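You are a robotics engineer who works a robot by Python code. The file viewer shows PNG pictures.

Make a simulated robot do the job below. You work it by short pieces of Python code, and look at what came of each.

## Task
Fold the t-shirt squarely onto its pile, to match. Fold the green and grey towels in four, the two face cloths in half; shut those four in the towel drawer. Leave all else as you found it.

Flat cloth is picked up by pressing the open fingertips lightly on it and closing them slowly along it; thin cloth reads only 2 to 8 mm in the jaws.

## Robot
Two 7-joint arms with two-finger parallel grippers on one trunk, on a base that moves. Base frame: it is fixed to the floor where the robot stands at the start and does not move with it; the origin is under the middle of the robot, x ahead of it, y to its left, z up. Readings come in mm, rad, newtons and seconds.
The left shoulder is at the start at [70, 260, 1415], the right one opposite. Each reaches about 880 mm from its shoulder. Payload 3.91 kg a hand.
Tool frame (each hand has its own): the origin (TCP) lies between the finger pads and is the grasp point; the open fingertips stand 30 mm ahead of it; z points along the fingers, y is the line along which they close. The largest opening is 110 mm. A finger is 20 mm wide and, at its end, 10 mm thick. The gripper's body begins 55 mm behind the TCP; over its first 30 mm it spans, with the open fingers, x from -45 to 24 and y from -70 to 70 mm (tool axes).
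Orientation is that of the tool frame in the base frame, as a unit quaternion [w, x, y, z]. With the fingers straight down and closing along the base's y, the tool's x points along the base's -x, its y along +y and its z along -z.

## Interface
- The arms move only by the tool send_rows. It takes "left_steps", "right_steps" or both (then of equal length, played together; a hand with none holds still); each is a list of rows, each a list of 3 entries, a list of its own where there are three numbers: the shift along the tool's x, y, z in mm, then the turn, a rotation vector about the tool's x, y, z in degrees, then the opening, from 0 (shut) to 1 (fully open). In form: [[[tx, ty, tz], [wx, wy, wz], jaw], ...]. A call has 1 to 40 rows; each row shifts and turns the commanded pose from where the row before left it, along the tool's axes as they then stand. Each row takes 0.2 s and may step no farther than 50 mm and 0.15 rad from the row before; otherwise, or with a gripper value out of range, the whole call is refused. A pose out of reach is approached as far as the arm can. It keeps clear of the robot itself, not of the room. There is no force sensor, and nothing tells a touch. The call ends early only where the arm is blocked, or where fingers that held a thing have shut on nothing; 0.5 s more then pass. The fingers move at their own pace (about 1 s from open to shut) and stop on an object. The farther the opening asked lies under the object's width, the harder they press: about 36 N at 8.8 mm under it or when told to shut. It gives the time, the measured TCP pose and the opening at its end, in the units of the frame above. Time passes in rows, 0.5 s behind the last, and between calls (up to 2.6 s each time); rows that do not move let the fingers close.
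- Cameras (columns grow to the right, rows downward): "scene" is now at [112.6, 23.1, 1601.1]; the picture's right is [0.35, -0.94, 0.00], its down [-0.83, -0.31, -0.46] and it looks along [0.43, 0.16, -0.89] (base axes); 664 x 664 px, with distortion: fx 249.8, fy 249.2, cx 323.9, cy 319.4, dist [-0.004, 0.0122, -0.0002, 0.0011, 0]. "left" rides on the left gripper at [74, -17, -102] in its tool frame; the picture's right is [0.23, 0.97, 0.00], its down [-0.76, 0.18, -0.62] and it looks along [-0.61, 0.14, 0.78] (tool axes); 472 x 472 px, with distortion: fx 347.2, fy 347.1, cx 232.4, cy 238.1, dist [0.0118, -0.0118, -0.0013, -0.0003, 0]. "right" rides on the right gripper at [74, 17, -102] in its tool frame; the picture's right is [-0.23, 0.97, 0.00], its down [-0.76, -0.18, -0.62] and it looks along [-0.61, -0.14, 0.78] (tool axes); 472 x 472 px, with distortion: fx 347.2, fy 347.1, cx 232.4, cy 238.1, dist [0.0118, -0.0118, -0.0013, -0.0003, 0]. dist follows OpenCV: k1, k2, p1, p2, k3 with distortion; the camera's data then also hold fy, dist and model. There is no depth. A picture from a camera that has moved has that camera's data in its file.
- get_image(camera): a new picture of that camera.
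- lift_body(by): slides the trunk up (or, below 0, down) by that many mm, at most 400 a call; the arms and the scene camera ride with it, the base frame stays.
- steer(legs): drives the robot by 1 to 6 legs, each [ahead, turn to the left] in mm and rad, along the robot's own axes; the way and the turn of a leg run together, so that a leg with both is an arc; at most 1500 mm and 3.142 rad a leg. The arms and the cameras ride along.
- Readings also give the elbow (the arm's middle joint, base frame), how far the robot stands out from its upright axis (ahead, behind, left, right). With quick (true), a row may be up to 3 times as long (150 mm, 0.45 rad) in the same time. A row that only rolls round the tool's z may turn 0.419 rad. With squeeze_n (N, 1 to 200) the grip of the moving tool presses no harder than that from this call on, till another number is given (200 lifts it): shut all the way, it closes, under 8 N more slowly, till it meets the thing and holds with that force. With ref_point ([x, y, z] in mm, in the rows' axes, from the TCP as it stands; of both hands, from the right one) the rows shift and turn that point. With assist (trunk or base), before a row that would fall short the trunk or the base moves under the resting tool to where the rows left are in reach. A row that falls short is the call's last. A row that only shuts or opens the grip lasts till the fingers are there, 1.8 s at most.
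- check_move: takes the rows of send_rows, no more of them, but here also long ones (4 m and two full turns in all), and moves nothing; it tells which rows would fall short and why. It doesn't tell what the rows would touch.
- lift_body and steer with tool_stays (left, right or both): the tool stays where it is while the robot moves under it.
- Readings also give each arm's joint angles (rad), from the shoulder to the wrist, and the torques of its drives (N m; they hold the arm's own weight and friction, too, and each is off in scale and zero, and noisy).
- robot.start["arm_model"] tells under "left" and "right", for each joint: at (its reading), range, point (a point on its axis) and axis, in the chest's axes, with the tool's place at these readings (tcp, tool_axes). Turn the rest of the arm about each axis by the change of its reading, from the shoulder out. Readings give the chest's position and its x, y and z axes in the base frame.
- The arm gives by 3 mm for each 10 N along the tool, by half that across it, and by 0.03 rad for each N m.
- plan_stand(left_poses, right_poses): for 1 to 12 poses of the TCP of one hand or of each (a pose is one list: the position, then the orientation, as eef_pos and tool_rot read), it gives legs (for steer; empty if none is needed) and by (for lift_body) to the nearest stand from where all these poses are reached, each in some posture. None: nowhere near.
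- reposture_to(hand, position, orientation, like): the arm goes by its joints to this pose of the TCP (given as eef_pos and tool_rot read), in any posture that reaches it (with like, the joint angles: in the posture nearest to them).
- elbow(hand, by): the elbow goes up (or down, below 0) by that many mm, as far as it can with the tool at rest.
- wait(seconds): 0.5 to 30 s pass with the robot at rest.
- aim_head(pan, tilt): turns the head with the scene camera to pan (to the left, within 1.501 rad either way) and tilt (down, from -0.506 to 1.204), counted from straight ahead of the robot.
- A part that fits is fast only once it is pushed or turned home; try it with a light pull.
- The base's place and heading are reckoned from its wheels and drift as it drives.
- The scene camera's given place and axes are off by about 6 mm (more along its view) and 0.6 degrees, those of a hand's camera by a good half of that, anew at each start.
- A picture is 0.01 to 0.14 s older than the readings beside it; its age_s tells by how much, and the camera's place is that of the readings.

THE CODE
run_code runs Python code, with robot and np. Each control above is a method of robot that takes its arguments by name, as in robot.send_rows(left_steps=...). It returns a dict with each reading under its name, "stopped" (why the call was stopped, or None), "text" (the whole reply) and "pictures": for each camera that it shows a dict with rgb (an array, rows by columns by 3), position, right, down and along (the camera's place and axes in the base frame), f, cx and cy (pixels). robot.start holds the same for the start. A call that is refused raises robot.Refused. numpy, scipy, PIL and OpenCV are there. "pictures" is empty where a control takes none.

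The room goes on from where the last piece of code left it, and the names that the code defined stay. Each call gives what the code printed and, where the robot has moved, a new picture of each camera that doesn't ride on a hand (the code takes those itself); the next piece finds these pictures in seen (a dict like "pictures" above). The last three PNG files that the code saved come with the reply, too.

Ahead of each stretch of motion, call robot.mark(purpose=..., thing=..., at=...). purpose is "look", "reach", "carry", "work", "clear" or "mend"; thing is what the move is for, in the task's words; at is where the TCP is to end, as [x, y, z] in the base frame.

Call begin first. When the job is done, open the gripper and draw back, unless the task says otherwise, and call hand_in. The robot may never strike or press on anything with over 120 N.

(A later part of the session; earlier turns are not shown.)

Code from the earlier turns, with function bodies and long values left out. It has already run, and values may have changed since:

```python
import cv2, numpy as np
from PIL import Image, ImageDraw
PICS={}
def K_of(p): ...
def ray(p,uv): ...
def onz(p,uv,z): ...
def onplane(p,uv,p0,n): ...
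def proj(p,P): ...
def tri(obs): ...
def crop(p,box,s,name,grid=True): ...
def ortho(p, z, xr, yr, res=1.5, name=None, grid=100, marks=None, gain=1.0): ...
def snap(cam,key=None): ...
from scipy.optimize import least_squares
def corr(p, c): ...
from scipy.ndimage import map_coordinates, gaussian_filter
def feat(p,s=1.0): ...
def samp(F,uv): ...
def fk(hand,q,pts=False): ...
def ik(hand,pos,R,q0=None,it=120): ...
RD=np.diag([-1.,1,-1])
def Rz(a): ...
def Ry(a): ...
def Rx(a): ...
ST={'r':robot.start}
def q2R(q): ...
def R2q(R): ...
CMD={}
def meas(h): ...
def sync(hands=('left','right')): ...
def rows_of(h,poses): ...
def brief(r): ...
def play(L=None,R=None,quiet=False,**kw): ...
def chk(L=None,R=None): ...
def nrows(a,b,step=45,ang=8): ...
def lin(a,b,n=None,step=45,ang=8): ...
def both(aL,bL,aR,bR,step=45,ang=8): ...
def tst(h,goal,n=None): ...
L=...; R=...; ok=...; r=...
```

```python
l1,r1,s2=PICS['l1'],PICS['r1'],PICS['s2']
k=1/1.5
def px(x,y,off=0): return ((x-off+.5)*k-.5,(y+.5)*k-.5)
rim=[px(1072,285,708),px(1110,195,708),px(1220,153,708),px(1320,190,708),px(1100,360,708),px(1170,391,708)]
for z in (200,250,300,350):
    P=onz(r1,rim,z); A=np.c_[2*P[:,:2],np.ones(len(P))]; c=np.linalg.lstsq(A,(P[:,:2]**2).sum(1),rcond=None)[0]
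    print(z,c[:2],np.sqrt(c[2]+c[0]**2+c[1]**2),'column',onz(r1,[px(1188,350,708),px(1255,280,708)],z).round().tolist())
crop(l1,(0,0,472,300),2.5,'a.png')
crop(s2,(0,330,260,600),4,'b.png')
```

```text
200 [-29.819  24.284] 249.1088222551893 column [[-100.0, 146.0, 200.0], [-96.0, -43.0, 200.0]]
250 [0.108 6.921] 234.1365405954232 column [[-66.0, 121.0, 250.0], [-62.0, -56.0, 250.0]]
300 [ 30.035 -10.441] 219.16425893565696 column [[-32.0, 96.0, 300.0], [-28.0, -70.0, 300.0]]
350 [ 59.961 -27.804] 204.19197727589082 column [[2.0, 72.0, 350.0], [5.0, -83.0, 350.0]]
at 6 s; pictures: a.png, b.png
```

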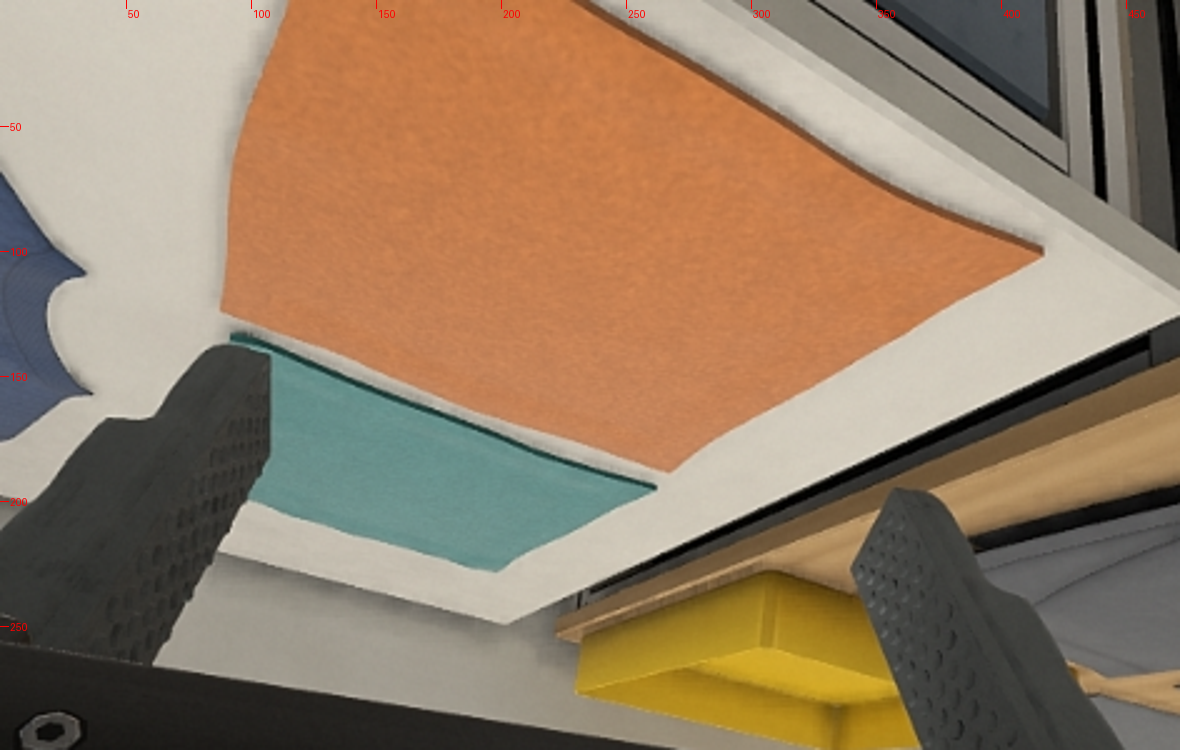

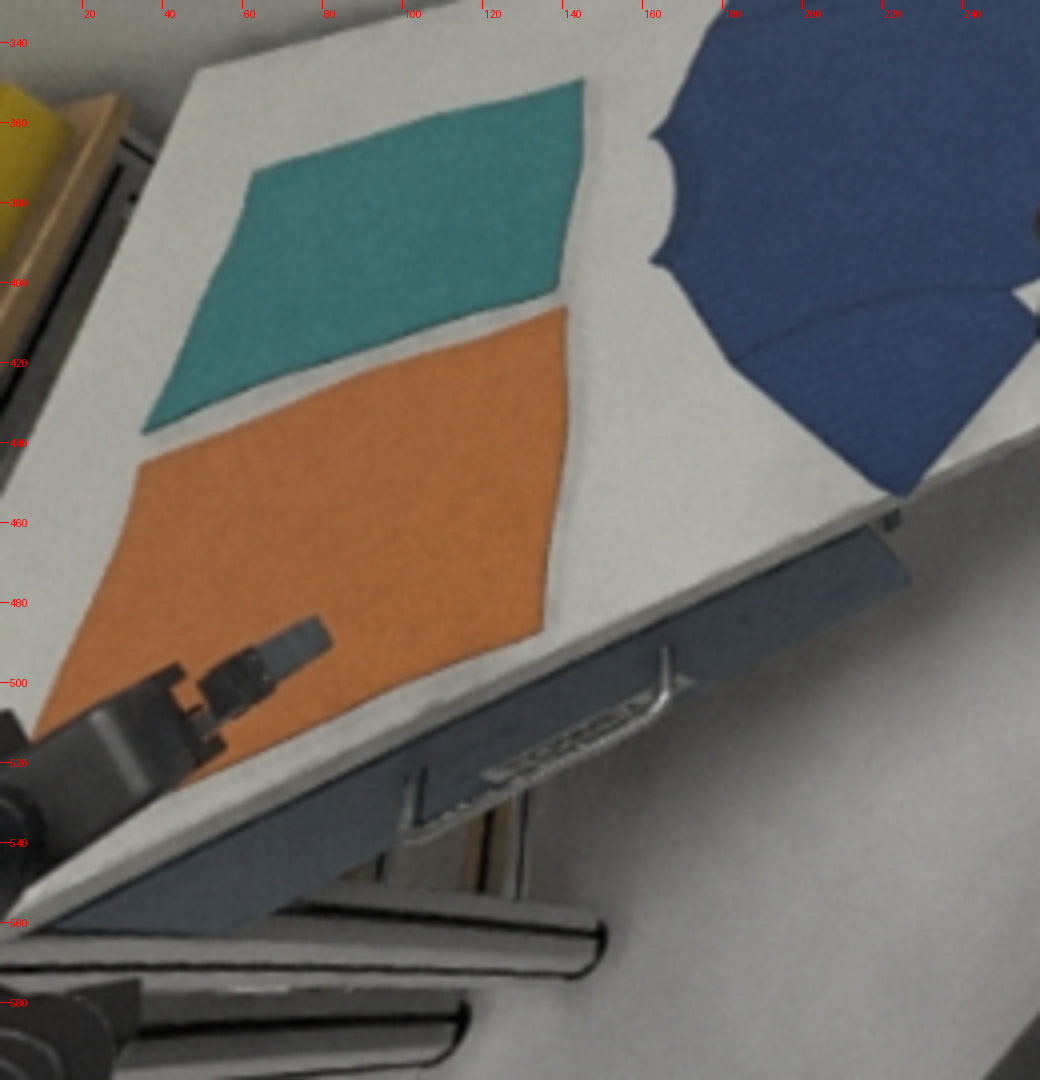

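```python
def cp(X,Y,box,s): return (box[0]+(X+.5)/s-.5, box[1]+(Y+.5)/s-.5)
bl=(0,0);bs=(0,330);b0=(220,130)
tracks=[ # name, dz above table (None = free), observations
('or farR',4,[('l1',cp(220,311,bl,2.5)),('s2',cp(567,305,bs,4)),('s0',cp(584,472,b0,4))]),
('or farL',4,[('l1',cp(670,472,bl,2.5)),('s2',cp(138,465,bs,4)),('s0',cp(371,359,b0,4))]),
('teal nearL',4,[('l1',cp(657,489,bl,2.5)),('s2',cp(142,433,bs,4)),('s0',cp(382,342,b0,4))]),
('teal nearR',4,[('l1',cp(230,340,bl,2.5)),('s2',cp(559,288,bs,4)),('s0',cp(589,457,b0,4))]),
('teal farL',4,[('l1',cp(497,572,bl,2.5)),('s2',cp(252,172,bs,4)),('s0',cp(523,225,b0,4))]),
('tab farL',0,[('l1',cp(508,625,bl,2.5)),('s2',cp(196,70,bs,4)),('s0',cp(549,126,b0,4))]),
('collar n',2,[('l1',cp(88,274,bl,2.5)),('s2',cp(649,261,bs,4)),('s0',cp(646,492,b0,4))]),
('collar f',2,[('l1',cp(95,395,bl,2.5)),('s2',cp(649,135,bs,4)),('s0',cp(723,404,b0,4))]),
('or nearR',4,[('s2',cp(543,629,bs,4)),('s0',cp(429,642,b0,4))]),
('hem near',2,[('s0',(555,393)),('s2',(353.4,359.8))]),
('hem far',2,[('s0',(592,285)),('s2',(306.3,293.5))]),
('handleL',None,[('l0',(222,249)),('s2',cp(416,768,bs,4))]),
('drawer LR',None,[('r0',(323,209)),('s2',cp(909,578,bs,4)),('s0',cp(573,842,b0,4))]),
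]
def bundle(tracks,x0=None):
    camof=lambda k:{'s':0,'l':1,'r':2}[k[0]]
    X0=np.array([tri([(PICS[k],uv) for k,uv in t[2]])[0] for t in tracks])
    def res(x):
        C=x[:18].reshape(3,6);H=x[18];X=x[19:].reshape(-1,3);o=[]
        cache={}
        for t,P in zip(tracks,X):
            for k,uv in t[2]:
                if k not in cache: cache[k]=corr(PICS[k],C[camof(k)])
                o+=list((proj(cache[k],P)[0]-uv)/0.5)
            if t[1] is not None: o.append((P[2]-H-t[1])/1.0)
        o+=list(C[0]/[.35,.35,.35,3.5,3.5,5])+list(C[1]/[.2,.2,.2,2,2,3])+list(C[2]/[.2,.2,.2,2,2,3])
        return np.array(o)
    s=least_squares(res,np.r_[np.zeros(18),820,X0.ravel()],loss='soft_l1')
    cov=np.linalg.inv(s.jac.T@s.jac)
    print('cams',s.x[:18].reshape(3,6),'H',s.x[18],'+-',np.sqrt(cov[18,18]),'rms',np.sqrt((s.fun**2).mean()))
    for t,P in zip(tracks,s.x[19:].reshape(-1,3)): print(t[0],P.round(1))
    return s.x[:18].reshape(3,6),s.x[18]
CC,H=bundle(tracks)
q2=corr(s2,CC[0])
tc=onz(q2,[(487.7,331.3),(386,255.5),cp(196,70,bs,4),cp(890,485,bs,4),cp(100,852,bs,4)],H); print(tc)
print('far edge',np.linalg.norm(tc[1]-tc[2]),np.degrees(np.arctan2(*(tc[2]-tc[1])[:2])),'end',np.linalg.norm(tc[0]-tc[1]),np.degrees(np.arctan2(*(tc[1]-tc[0])[1::-1])),'near',np.degrees(np.arctan2(*(tc[4]-tc[0])[:2])))
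```

```text
cams [[-0.25  -0.742  0.038  2.984 -2.248 -0.82 ]
 [-0.053 -0.076  0.056  0.518 -0.385 -9.475]
 [-0.025  0.     0.006  0.012  0.323  0.053]] H 820.4545864169421 +- 4.147166923137768 rms 0.6287299732887425
or farR [858.8 124.4 824.7]
or farL [936.8 393.3 824.5]
teal nearL [966.7 391.9 824.2]
teal nearR [882.5 125.2 825.2]
teal farL [1214.7  305.4  824.6]
tab farL [1423.3  336.6  820.3]
collar n [855.9  59.2 822.2]
collar f [1004.   14.  822.]
or nearR [606.9 201.1 824.4]
hem near [ 494.7 -565.3  822.5]
hem far [ 962.9 -703.5  822.5]
handleL [649.9 328.2 698.6]
drawer LR [569.1  20.9 579.1]
[[  199.441 -1118.594   820.455]
 [  927.102 -1338.96    820.455]
 [ 1423.827   336.167   820.455]
 [  532.517   -15.707   820.455]
 [  664.952   414.748   820.455]]
far edge 1747.2227214435543 16.516658161778103 end 760.2968939537108 -16.848481699993723 near 16.887907186646142
at 6 s; pictures: none, as the robot has not moved
```

```python
import time
TF={'O':np.array([199.4,-1118.6,0]),'th':-16.8}
def t2b(P): return np.array(P,float)@Rz(TF['th']).T+TF['O']
def b2t(P): return (np.array(P,float)-TF['O'])@Rz(TF['th'])
def drive(legs,**kw):
    r=robot.steer(legs=legs,**kw); ST['r']=r; sync(); brief(r); b=r['robot x, y, heading']
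    print(' base in table frame',b2t([b[0],b[1],0])[:2].round(0),round(np.degrees(b[2])-TF['th'],1)); return r
def lift(by,**kw):
    r=robot.lift_body(by=by,**kw); ST['r']=r; sync(); brief(r); return r
def head(pan,tilt):
    r=robot.aim_head(pan=pan,tilt=tilt); ST['r']=r; return r
robot.mark(purpose='reach',thing='t-shirt',at=t2b([30,1165,850]).tolist())
drive([[115,-0.289]])
head(-0.3,0.95)
PICS['s3']=snap('scene');PICS['l3']=snap('left');PICS['r3']=snap('right')
def tcam(p,c):
    q=corr(p,c); M=Rz(TF['th'])
    q['position']=b2t(q['position'])
    for k in ('right','down','along'): q[k]=q[k]@M
    return q
def T(key):
    return tcam(PICS[key],CC[{'s':0,'l':1,'r':2}[key[0]]])
ortho(T('s3'),H,(-100,820),(-50,1800),res=1.4,name='a.png')
```

```text
t=8.4 stopped=None
 left: pos [731.5, 105.9, 1030.6] err [0.0, 0.0, 0.0] w 110.2 elbow [349.0, 169.0, 1051.0] q [0.199, -0.058, 0.134, 1.932, 0.012, -1.517, -0.159]
 right: pos [469.5, -327.5, 930.8] err [0.0, 0.0, 0.0] w 110.2 elbow [178.0, -264.0, 1043.0] q [0.082, -0.106, -0.009, 1.836, -0.293, -1.934, -2.063]
 base [113.7, -15.5, -0.286] chest z 1415.4 out [580.0, 280.0, 360.0, 320.0]
 base in table frame [-401. 1031.] 0.4
at 10 s; pictures: scene, a.png
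```

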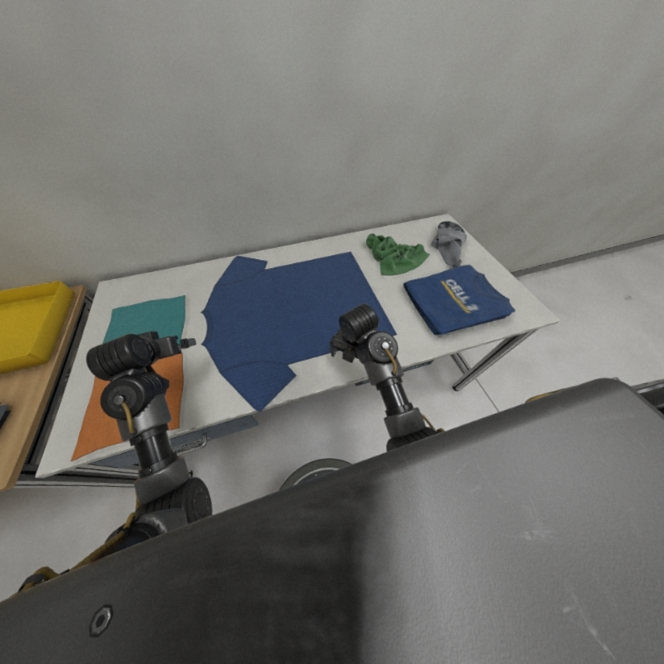

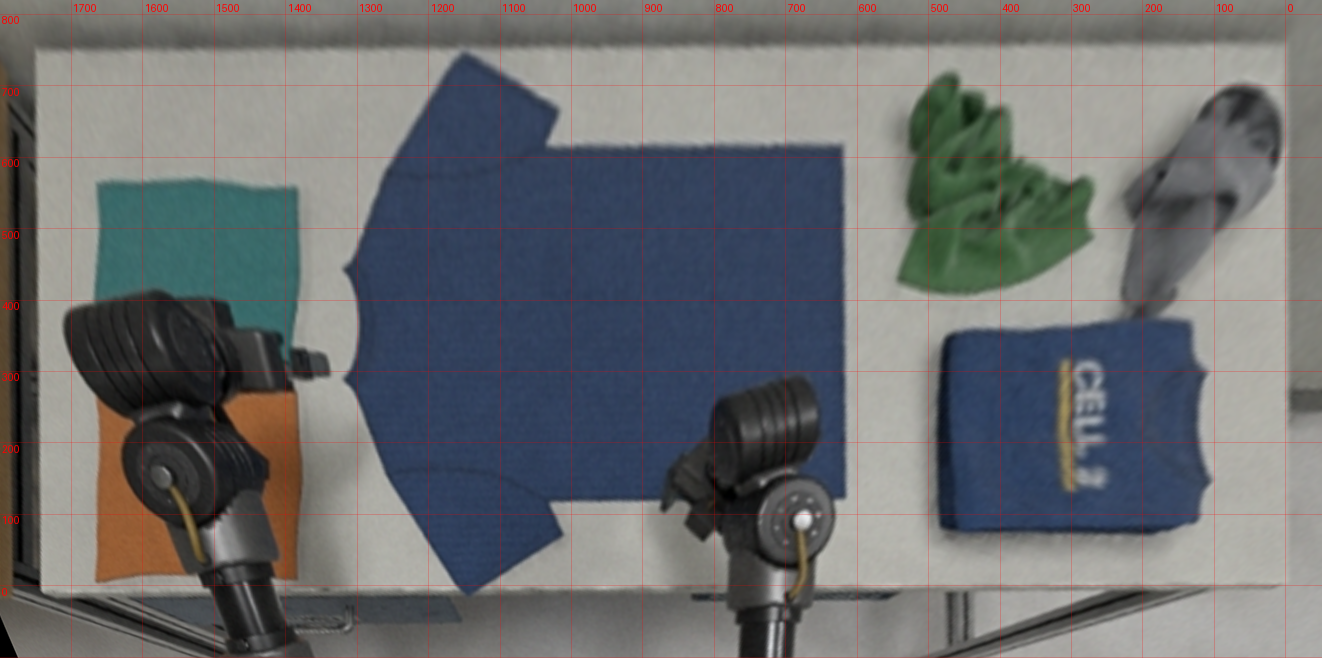

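```python
crop(PICS['s3'],(395,255,525,345),9,'a.png')
def ortho2(p,z,xr,yr,res,name,grid=50,**k): return ortho(p,z,xr,yr,res=res,name=name,grid=grid,**k)
ortho2(T('s3'),850,(0,420),(80,560),0.5,'b.png',gain=1.6)
Image.fromarray(np.hstack([PICS['l3']['rgb'],PICS['r3']['rgb']])).resize((1416,708),Image.BICUBIC).save('c.png')
print(T('s3')['position'])
```

```text
[-277.551 1006.4   1613.476]
at 10 s; pictures: a.png, b.png, c.png
```

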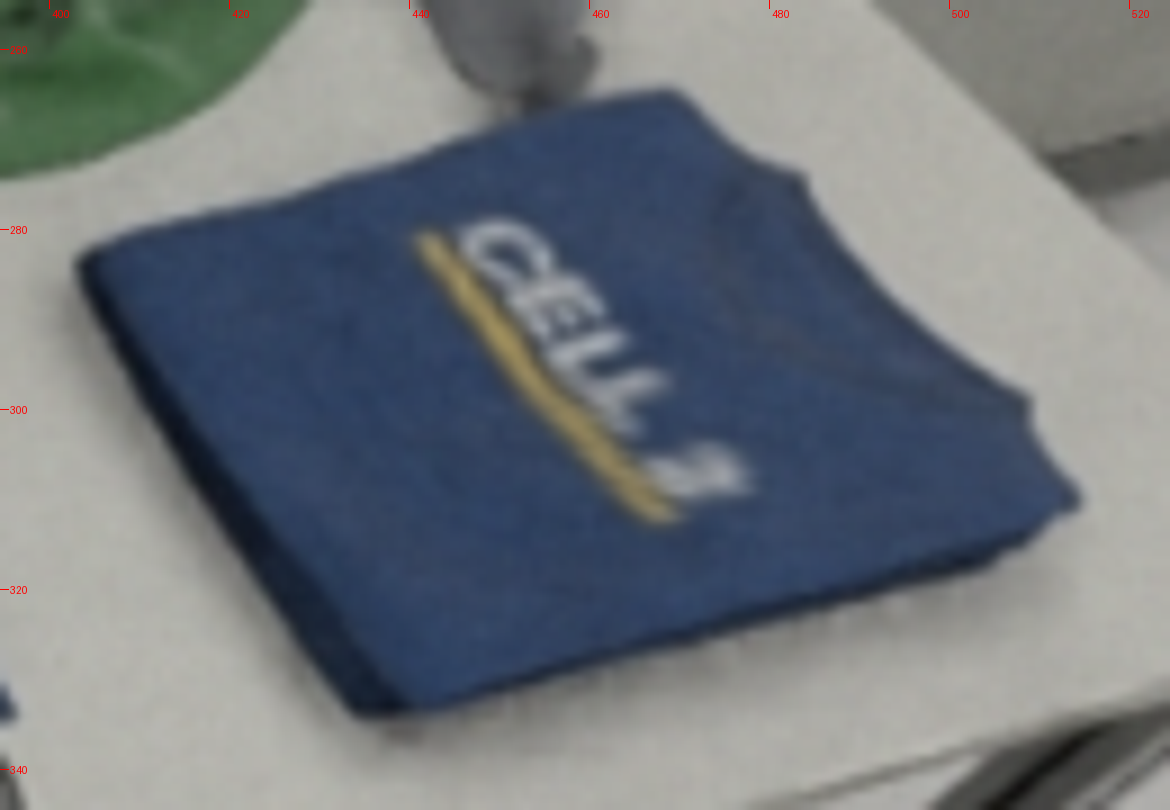

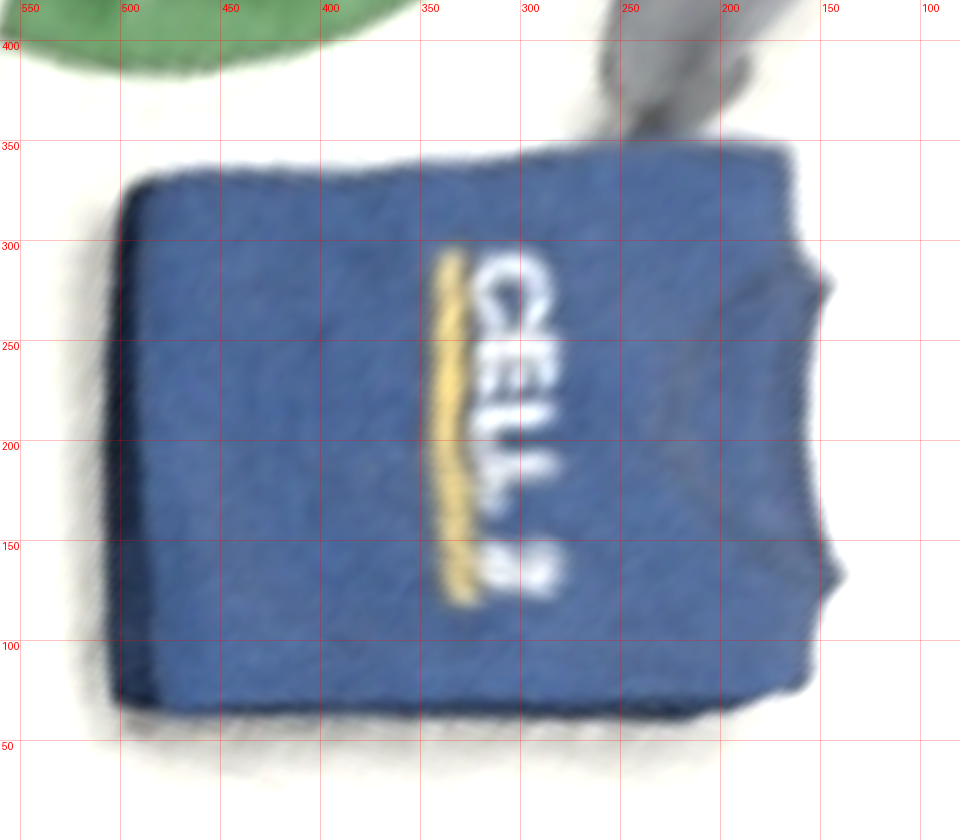

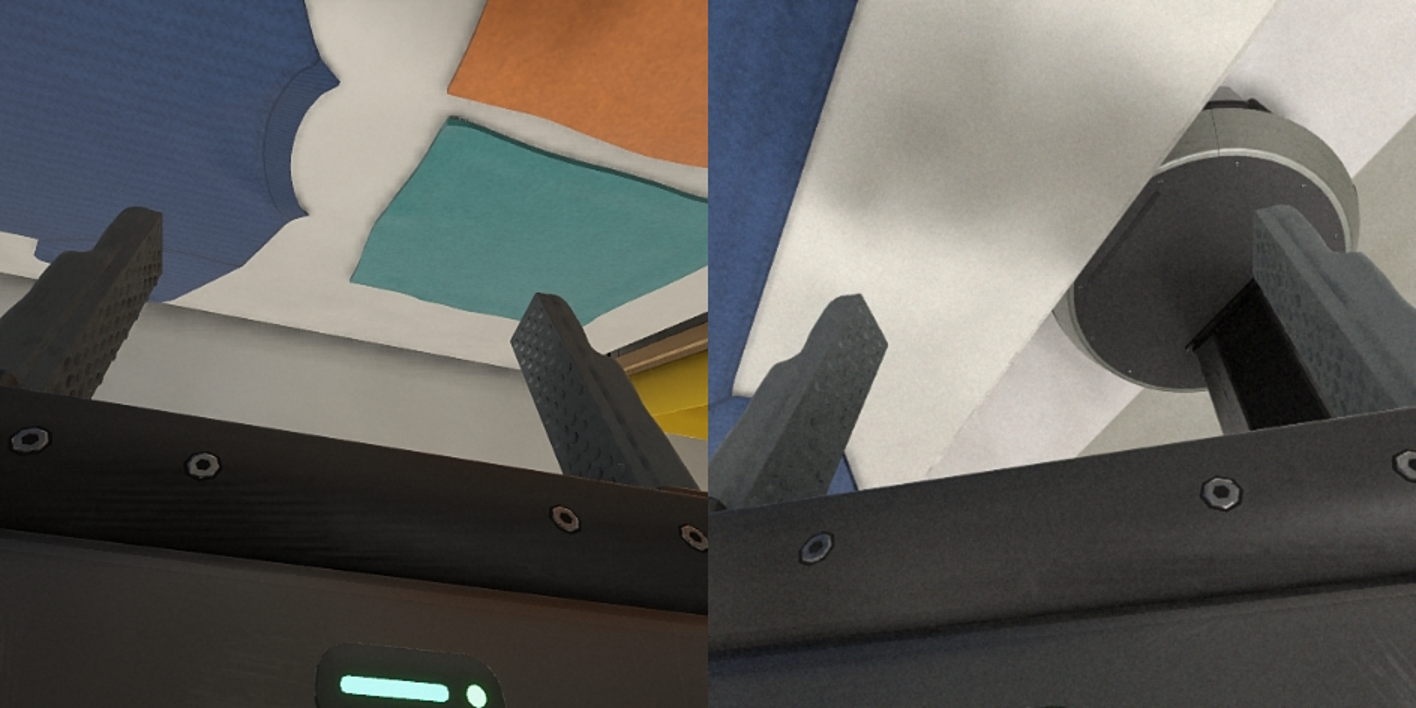

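```python
def P(u,v,z,yaw=0,tilt=0,w=110,side=0):
    # pose from the fingertip centre in the table frame; tilt: fingers lean toward +u; side: toward +v
    R=Rz(TF['th'])@Ry(-tilt)@Rx(side)@Rz(yaw)@RD
    return (t2b([u,v,z])-30*R[:,2],R,w/110)
def tip(h,cmd=False):
    p,R,w=CMD[h] if cmd else meas(h); return b2t(p+30*R[:,2])
def seq(h,ws,ns=None,start=None):
    a=start or CMD[h]; out=[]
    for i,b in enumerate(ws):
        out+=lin(a,b,None if ns is None else ns[i]); a=b
    return out
def seq2(WL,WR,ns=None,step=45):
    a,b=CMD['left'],CMD['right'];L=[];R=[]
    for i,(l,r) in enumerate(zip(WL,WR)):
        n=max(nrows(a,l,step),nrows(b,r,step))
        if ns is not None and ns[i]: n=max(n,ns[i])
        L+=lin(a,l,n);R+=lin(b,r,n);a,b=l,r
    return L,R
def chkw(WL=None,WR=None):
    args={}
    if WL is not None: args['left_steps']=rows_of('left',WL)
    if WR is not None: args['right_steps']=rows_of('right',WR)
    r=robot.check_move(**args); print(r['text']); return 'short' not in r['text']
for yl in (-90,90):
  for tl in (0,20):
    WL=[P(32,1135,H+70,yl,0,45),P(32,1135,H,yl,0,45),P(55,1135,H,yl,0,0),P(-108,1135,H+30,yl,0,0)]
    WR=[P(139,633,H+70,135,0,45),P(139,633,H,135,0,45),P(155,649,H,135,0,0),P(-8,649,H+20,135,0,0)]
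    for ph in (30,60,90,120,150,175):
        c,s=np.cos(np.radians(ph)),np.sin(np.radians(ph))
        WL.append(P(67-170*c,1135,H+5+135*s,yl,tl*s,0)); WR.append(P(67-70*c,649,H+5+58*s,135,0,0))
    print(yl,tl); chkw(WL,WR)
```

```text
-90 0
left hand would fall short: row 6, 7, 8 (row 6: joint 6 at its end (1 is at the shoulder); short by 35.0 mm and 0.0 rad; the last pose is in reach with the trunk moved by -150.0 mm; with assist the robot looks for a place from which the rows are in reach)
-90 20
every row is in reach
90 0
left hand would fall short: row 6, 7, 8 (row 6: joint 6 at its end (1 is at the shoulder); short by 35.0 mm and 0.0 rad; the last pose is in reach with the trunk moved by -150.0 mm; with assist the robot looks for a place from which the rows are in reach)
90 20
every row is in reach
at 10 s; pictures: scene
```

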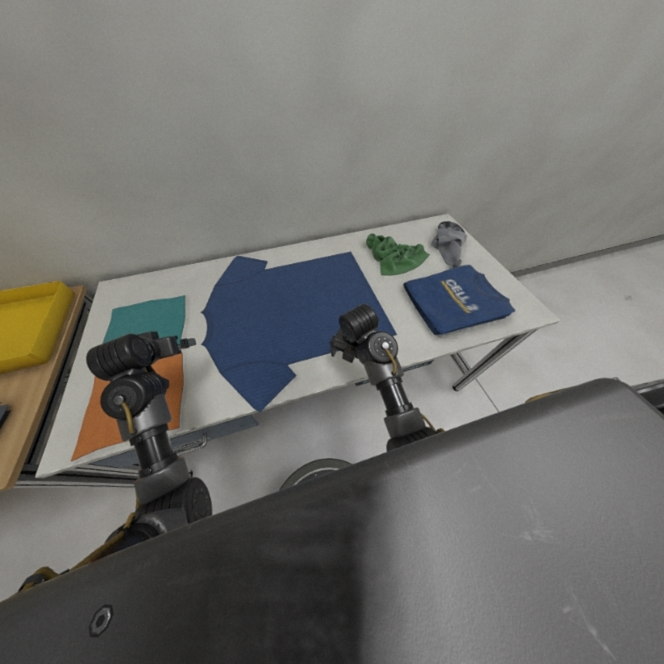

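```python
def hp(k,save='h.png',s=1.5):
    PICS['l'+k]=snap('left');PICS['r'+k]=snap('right')
    if save: Image.fromarray(np.hstack([PICS['l'+k]['rgb'][:340],PICS['r'+k]['rgb'][:340]])).resize((int(944*s),int(340*s)),Image.BICUBIC).save(save)
L,R=seq2([P(32,1135,H+80,-90,0,45)],[P(139,633,H+70,135,0,45)])
if 'short' not in chk(L,R)['text']:
    robot.mark(purpose='reach',thing='t-shirt',at=P(32,1135,H)[0].tolist())
    play(L,R); hp('4','a.png')
    L,R=seq2([P(32,1135,H+22,-90,0,45)],[P(139,633,H+22,135,0,45)])
    play(L,R); hp('5','b.png'); PICS['s5']=snap('scene')
```

```text
every row is in reach
t=12.7 stopped=None
 left: pos [558.0, -41.2, 929.7] err [-0.1, 0.1, -0.8] w 45.4 elbow [312.0, 130.0, 1051.0] q [0.134, -0.154, -0.241, 1.723, -0.365, -1.909, -0.981]
 right: pos [515.8, -553.0, 920.4] err [0.4, -0.2, -0.1] w 45.0 elbow [263.0, -381.0, 1083.0] q [0.41, 0.098, 0.387, 1.339, -0.326, -1.772, -2.419]
 base [113.6, -15.5, -0.286] chest z 1415.9 out [600.0, 280.0, 330.0, 490.0]
t=14.1 stopped=None
 left: pos [558.3, -41.3, 871.4] err [0.2, -0.0, -1.1] w 45.4 elbow [317.0, 150.0, 1047.0] q [0.133, -0.094, -0.29, 1.559, -0.365, -1.721, -0.923]
 right: pos [516.9, -552.6, 871.8] err [1.5, 0.2, -0.7] w 45.0 elbow [256.0, -390.0, 1082.1] q [0.398, 0.129, 0.333, 1.187, -0.321, -1.607, -2.384]
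 base [113.6, -15.5, -0.286] chest z 1415.9 out [600.0, 280.0, 320.0, 490.0]
at 14 s; pictures: scene, a.png, b.png
```

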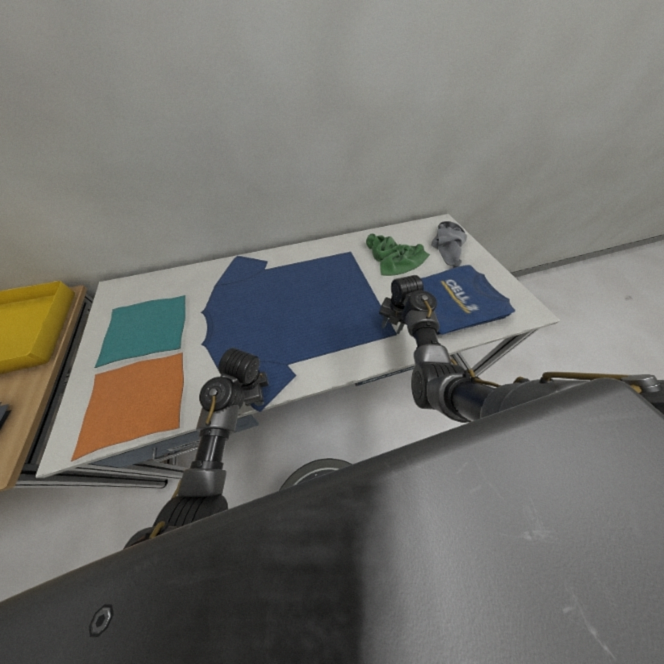

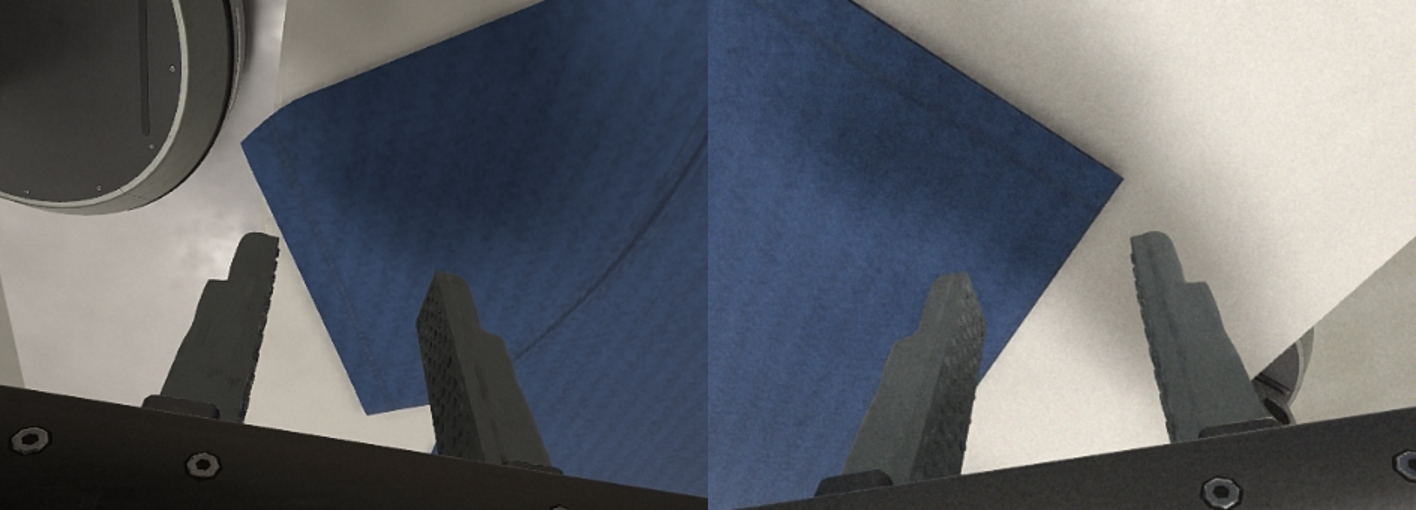

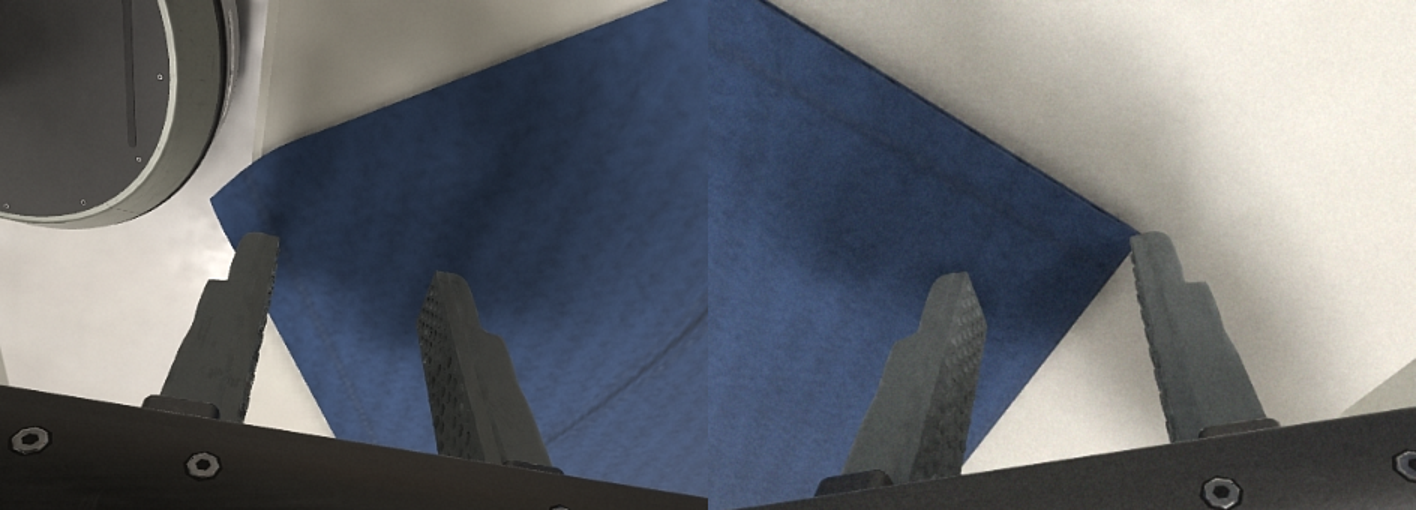

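```python
Z6=np.zeros(6)
def Tz(k): return tcam(PICS[k],Z6)
print('hem',tri([(Tz('r4'),px(1124,179,708)),(Tz('r5'),px(1141,237,708))]))
print('sleeve',tri([(Tz('l4'),px(241,143)),(Tz('l5'),px(211,201))]))
def hpass(p):
    g=p['rgb'].astype(float).mean(2); g=np.log(g+5); return gaussian_filter(g,1.0)-gaussian_filter(g,5)
def planefit(a,b,poly,zs):
    m=np.zeros((472,472),np.uint8); cv2.fillPoly(m,[np.array(poly)],1); vv,uu=np.nonzero(m); U=np.stack([uu,vv],1).astype(float)[::2]
    A=samp([hpass(a)],U)[:,0]; Fb=[hpass(b)]; sc=[]
    for z in zs:
        B=samp(Fb,proj(b,onz(a,U,z)))[:,0]; sc.append(np.corrcoef(A,B)[0,1])
    return zs[int(np.argmax(sc))],max(sc)
zs=np.arange(800,840,0.25)
print('L',planefit(Tz('l5'),Tz('l4'),[(200,80),(400,20),(460,100),(440,200),(330,160),(200,140)],zs))
print('R',planefit(Tz('r5'),Tz('r4'),[(20,30),(100,30),(270,140),(230,200),(170,160),(30,200)],zs))
# finger tips as seen against where they should be
for k,h in (('l5','left'),('r5','right')):
    p,R,w=meas(h); pts=[p+R@np.array([x,y,30]) for y in (-w/2,w/2) for x in (10,-10)]
    print(k,proj(PICS[k],pts).round(1).tolist())
    crop(PICS[k],(130,130,350,270),5,k+'.png')
```

```text
hem (array([117.493, 616.465, 822.64 ]), [[-0.8, 0.3], [1.0, -0.3]])
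sleeve (array([ -11.937, 1140.324,  820.728]), [[0.2, 0.1], [-0.3, -0.2]])
L (np.float64(816.25), np.float64(0.9474138536505086))
R (np.float64(822.0), np.float64(0.8738207240259742))
l5 [[184.2, 153.5], [177.8, 194.5], [289.7, 176.2], [275.6, 213.8]]
r5 [[170.7, 173.1], [185.4, 211.4], [276.7, 150.2], [283.5, 192.0]]
at 14 s; pictures: l5.png, r5.png
```

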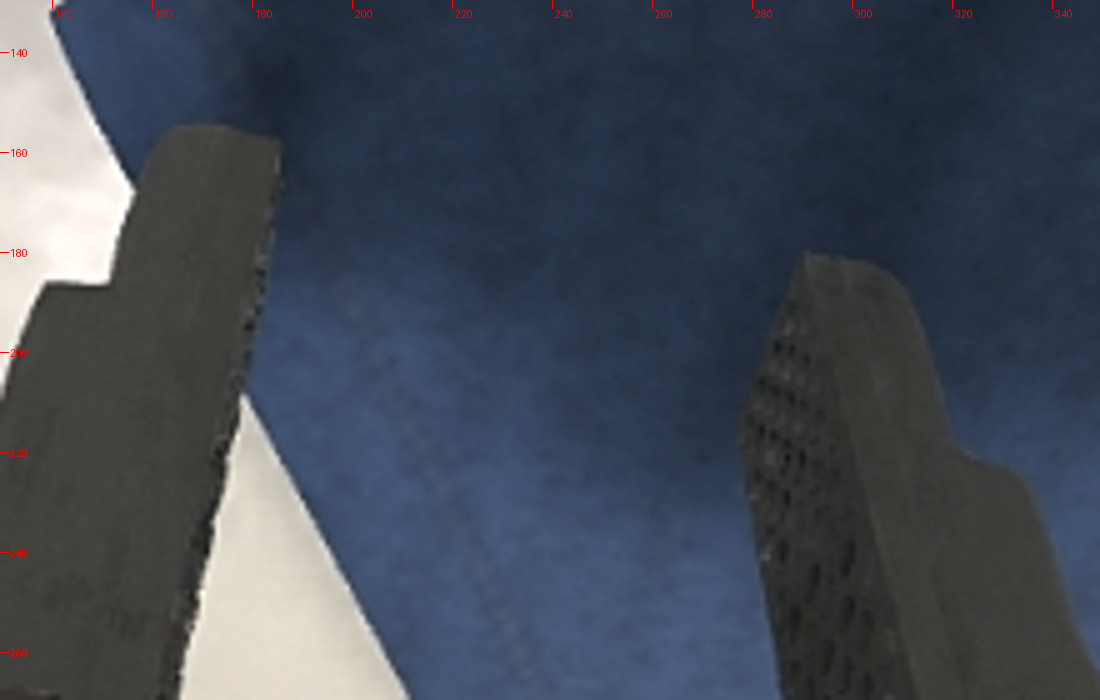

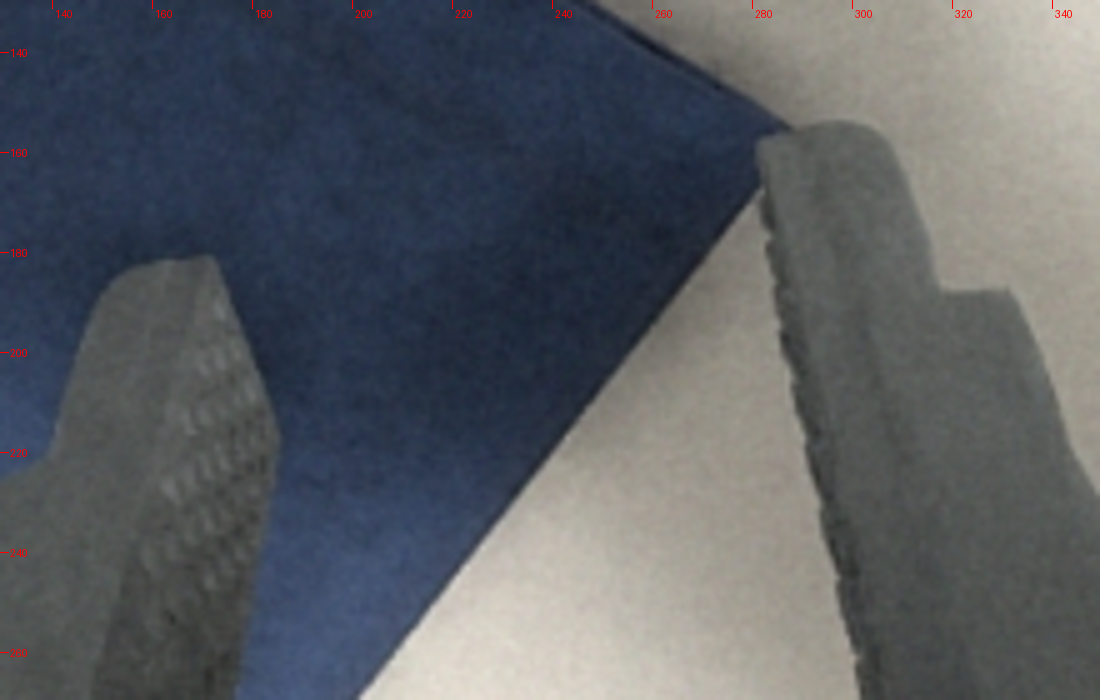

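```python
def tq(h): return np.array(ST['r'][h+'_joint torques'])
def jq(h): return np.array(ST['r'][h+'_joint angles'])
def jac(h,q):
    Tt,Rt,Pp,Ax=fk(h,q,True); return np.r_[np.cross(Ax,Tt-Pp).T/1000,Ax.T]
def rep(t0=None):
    for h in ('left','right'):
        s=f"{h} cmd {tip(h,True).round(1)} err {(tip(h)-tip(h,True)).round(1)} w {meas(h)[2]} tq {tq(h)}"
        if t0: s+=f" F {(-np.linalg.lstsq(jac(h,jq(h))[:3].T,tq(h)-t0[h],rcond=None)[0]).round(1)}"
        print(s)
L,R=seq2([P(36,1130,825,-90,0,45)],[P(142,641,825,135,0,45)],[2]); play(L,R,quiet=True); rep()
t0={h:tq(h) for h in CMD}; e0={h:(tip(h)-tip(h,True))[2] for h in CMD}
zz={'left':825,'right':825}; done={'left':False,'right':False}
for i in range(6):
    for h in zz:
        if not done[h]: zz[h]-=2.5
    play([P(36,1130,zz['left'],-90,0,45)],[P(142,641,zz['right'],135,0,45)],quiet=True); rep(t0)
    for h in zz:
        if (tip(h)-tip(h,True))[2]-e0[h]>1.4: done[h]=True
    if all(done.values()): break
print(zz); hp('6','a.png')
```

```text
left cmd [  36. 1130.  825.] err [-0.1 -0.2 -1.1] w 45.4 tq [13.18 -5.06 -0.13  7.1   0.1  -0.16 -0.02]
right cmd [142. 641. 825.] err [ 1.2  0.5 -0.3] w 45.0 tq [21.82  4.06  0.4   7.58 -0.01  0.    0.  ]
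left cmd [  36.  1130.   822.5] err [-0.2 -0.2  0.5] w 45.4 tq [12.75 -5.08 -0.19  6.18  0.11 -0.17 -0.02] F [-1.   0.8  3.1]
right cmd [142.  641.  822.5] err [1.  0.5 0.3] w 45.0 tq [21.54  3.74 -0.08  6.93  0.02 -0.01  0.04] F [-0.8 -0.2  1.9]
left cmd [  36.  1130.   822.5] err [-0.4 -0.1  0.6] w 45.4 tq [12.59 -4.94 -0.4   5.8   0.15 -0.21  0.03] F [-1.4  1.   4.3]
right cmd [142. 641. 820.] err [1.1 0.4 2.3] w 45.0 tq [19.3   3.24  0.04  5.94 -0.01  0.12  0.02] F [-0.5 -0.2  5.9]
{'left': 822.5, 'right': 820.0}
at 16 s; pictures: scene, a.png
```

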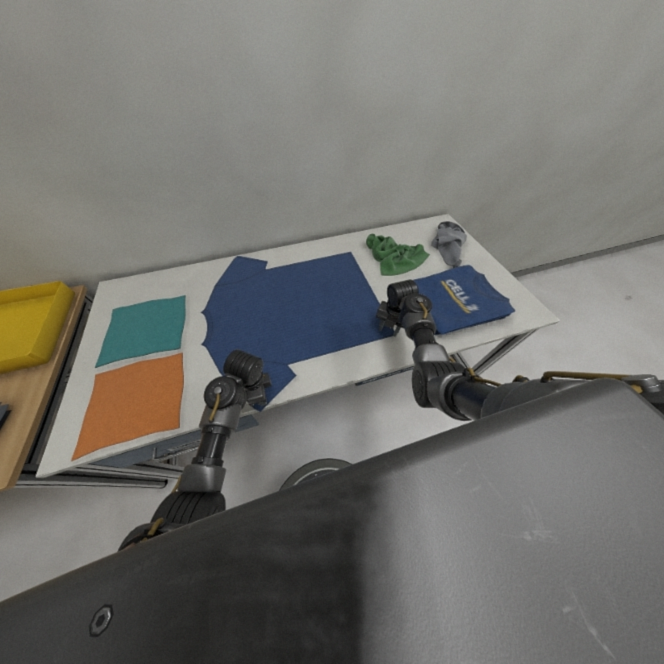

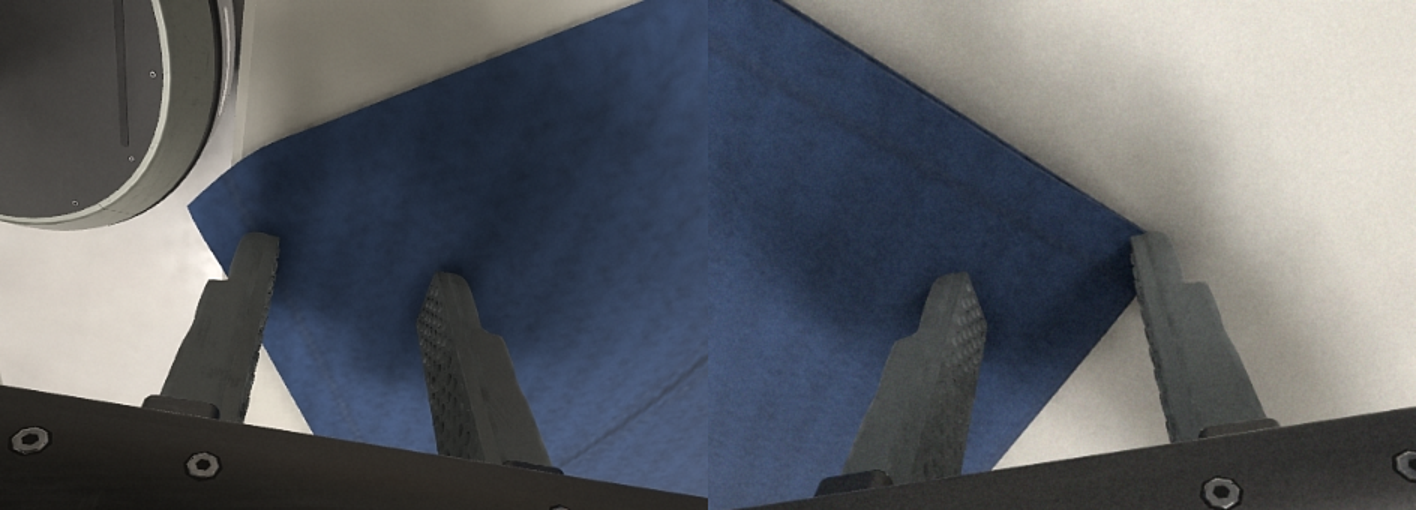

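```python
H=820.5
L,R=seq2([P(56,1130,821,-90,0,4),P(56,1130,821,-90,0,0)],[P(156,655,820.5,135,0,4),P(156,655,820.5,135,0,0)],[8,2])
play(L,R,quiet=True); rep(t0); hp('7','a.png')
```

```text
left cmd [  56. 1130.  821.] err [-0.5 -0.   1.7] w 3.2 tq [12.81 -4.24 -0.33  5.43  0.11 -0.06  0.04] F [-3.1  0.6  6.3]
right cmd [156.  655.  820.5] err [1.  0.  2.1] w 3.2 tq [21.13  2.52 -0.03  6.44 -0.14  0.05 -0.01] F [-1.3 -1.6  3.3]
at 18 s; pictures: scene, a.png
```

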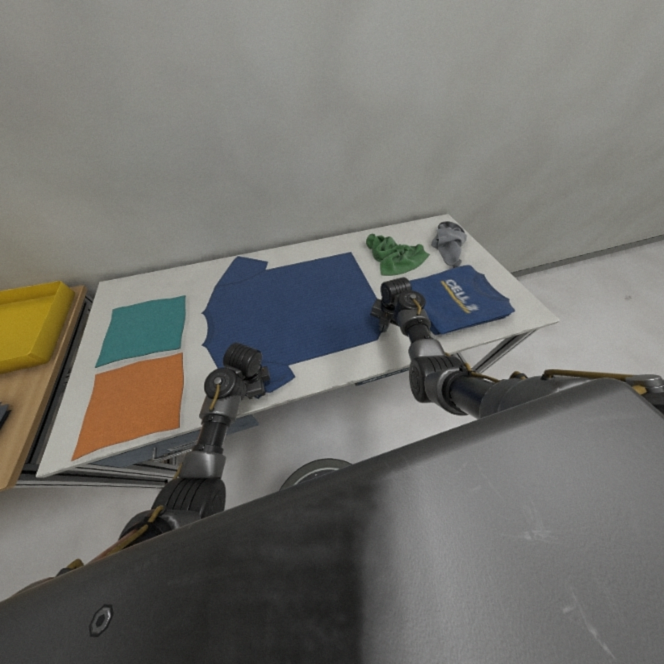

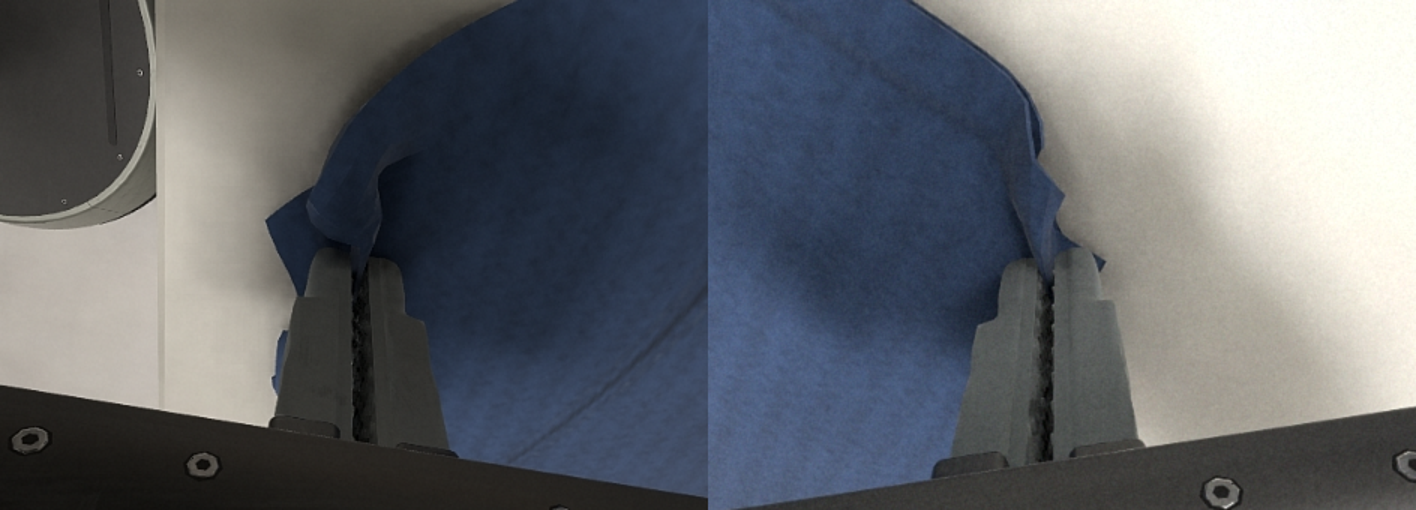

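```python
def view(k,name='a.png',z=None,xr=(-100,800),yr=(50,1450),res=1.1,gain=1.3,**kw):
    PICS['s'+k]=snap('scene'); ortho(T('s'+k),z or H+2,xr,yr,res=res,name=name,grid=100,gain=gain,**kw)
robot.mark(purpose='work',thing='t-shirt',at=P(-107,1130,850)[0].tolist())
L,R=seq2([P(45,1130,836,-90,0,0),P(-109,1131,848,-90,0,0)],[P(145,654,834,135,0,0),P(-9,652,843,135,0,0)],[1,7])
play(L,R); view('8'); hp('8','b.png')
```

```text
t=20.6 stopped=None
 left: pos [422.3, -4.7, 877.2] err [0.4, -0.3, -0.8] w 3.2 elbow [210.0, 214.0, 1039.0] q [-0.185, 0.0, -0.435, 1.929, -0.387, -1.778, -0.778]
 right: pos [380.2, -491.5, 873.3] err [1.0, 0.3, 0.3] w 3.2 elbow [148.0, -290.0, 1038.0] q [0.035, -0.056, 0.517, 1.745, -0.36, -1.759, -2.512]
 base [113.6, -15.5, -0.286] chest z 1415.8 out [450.0, 280.0, 320.0, 470.0]
at 21 s; pictures: scene, a.png, b.png
```

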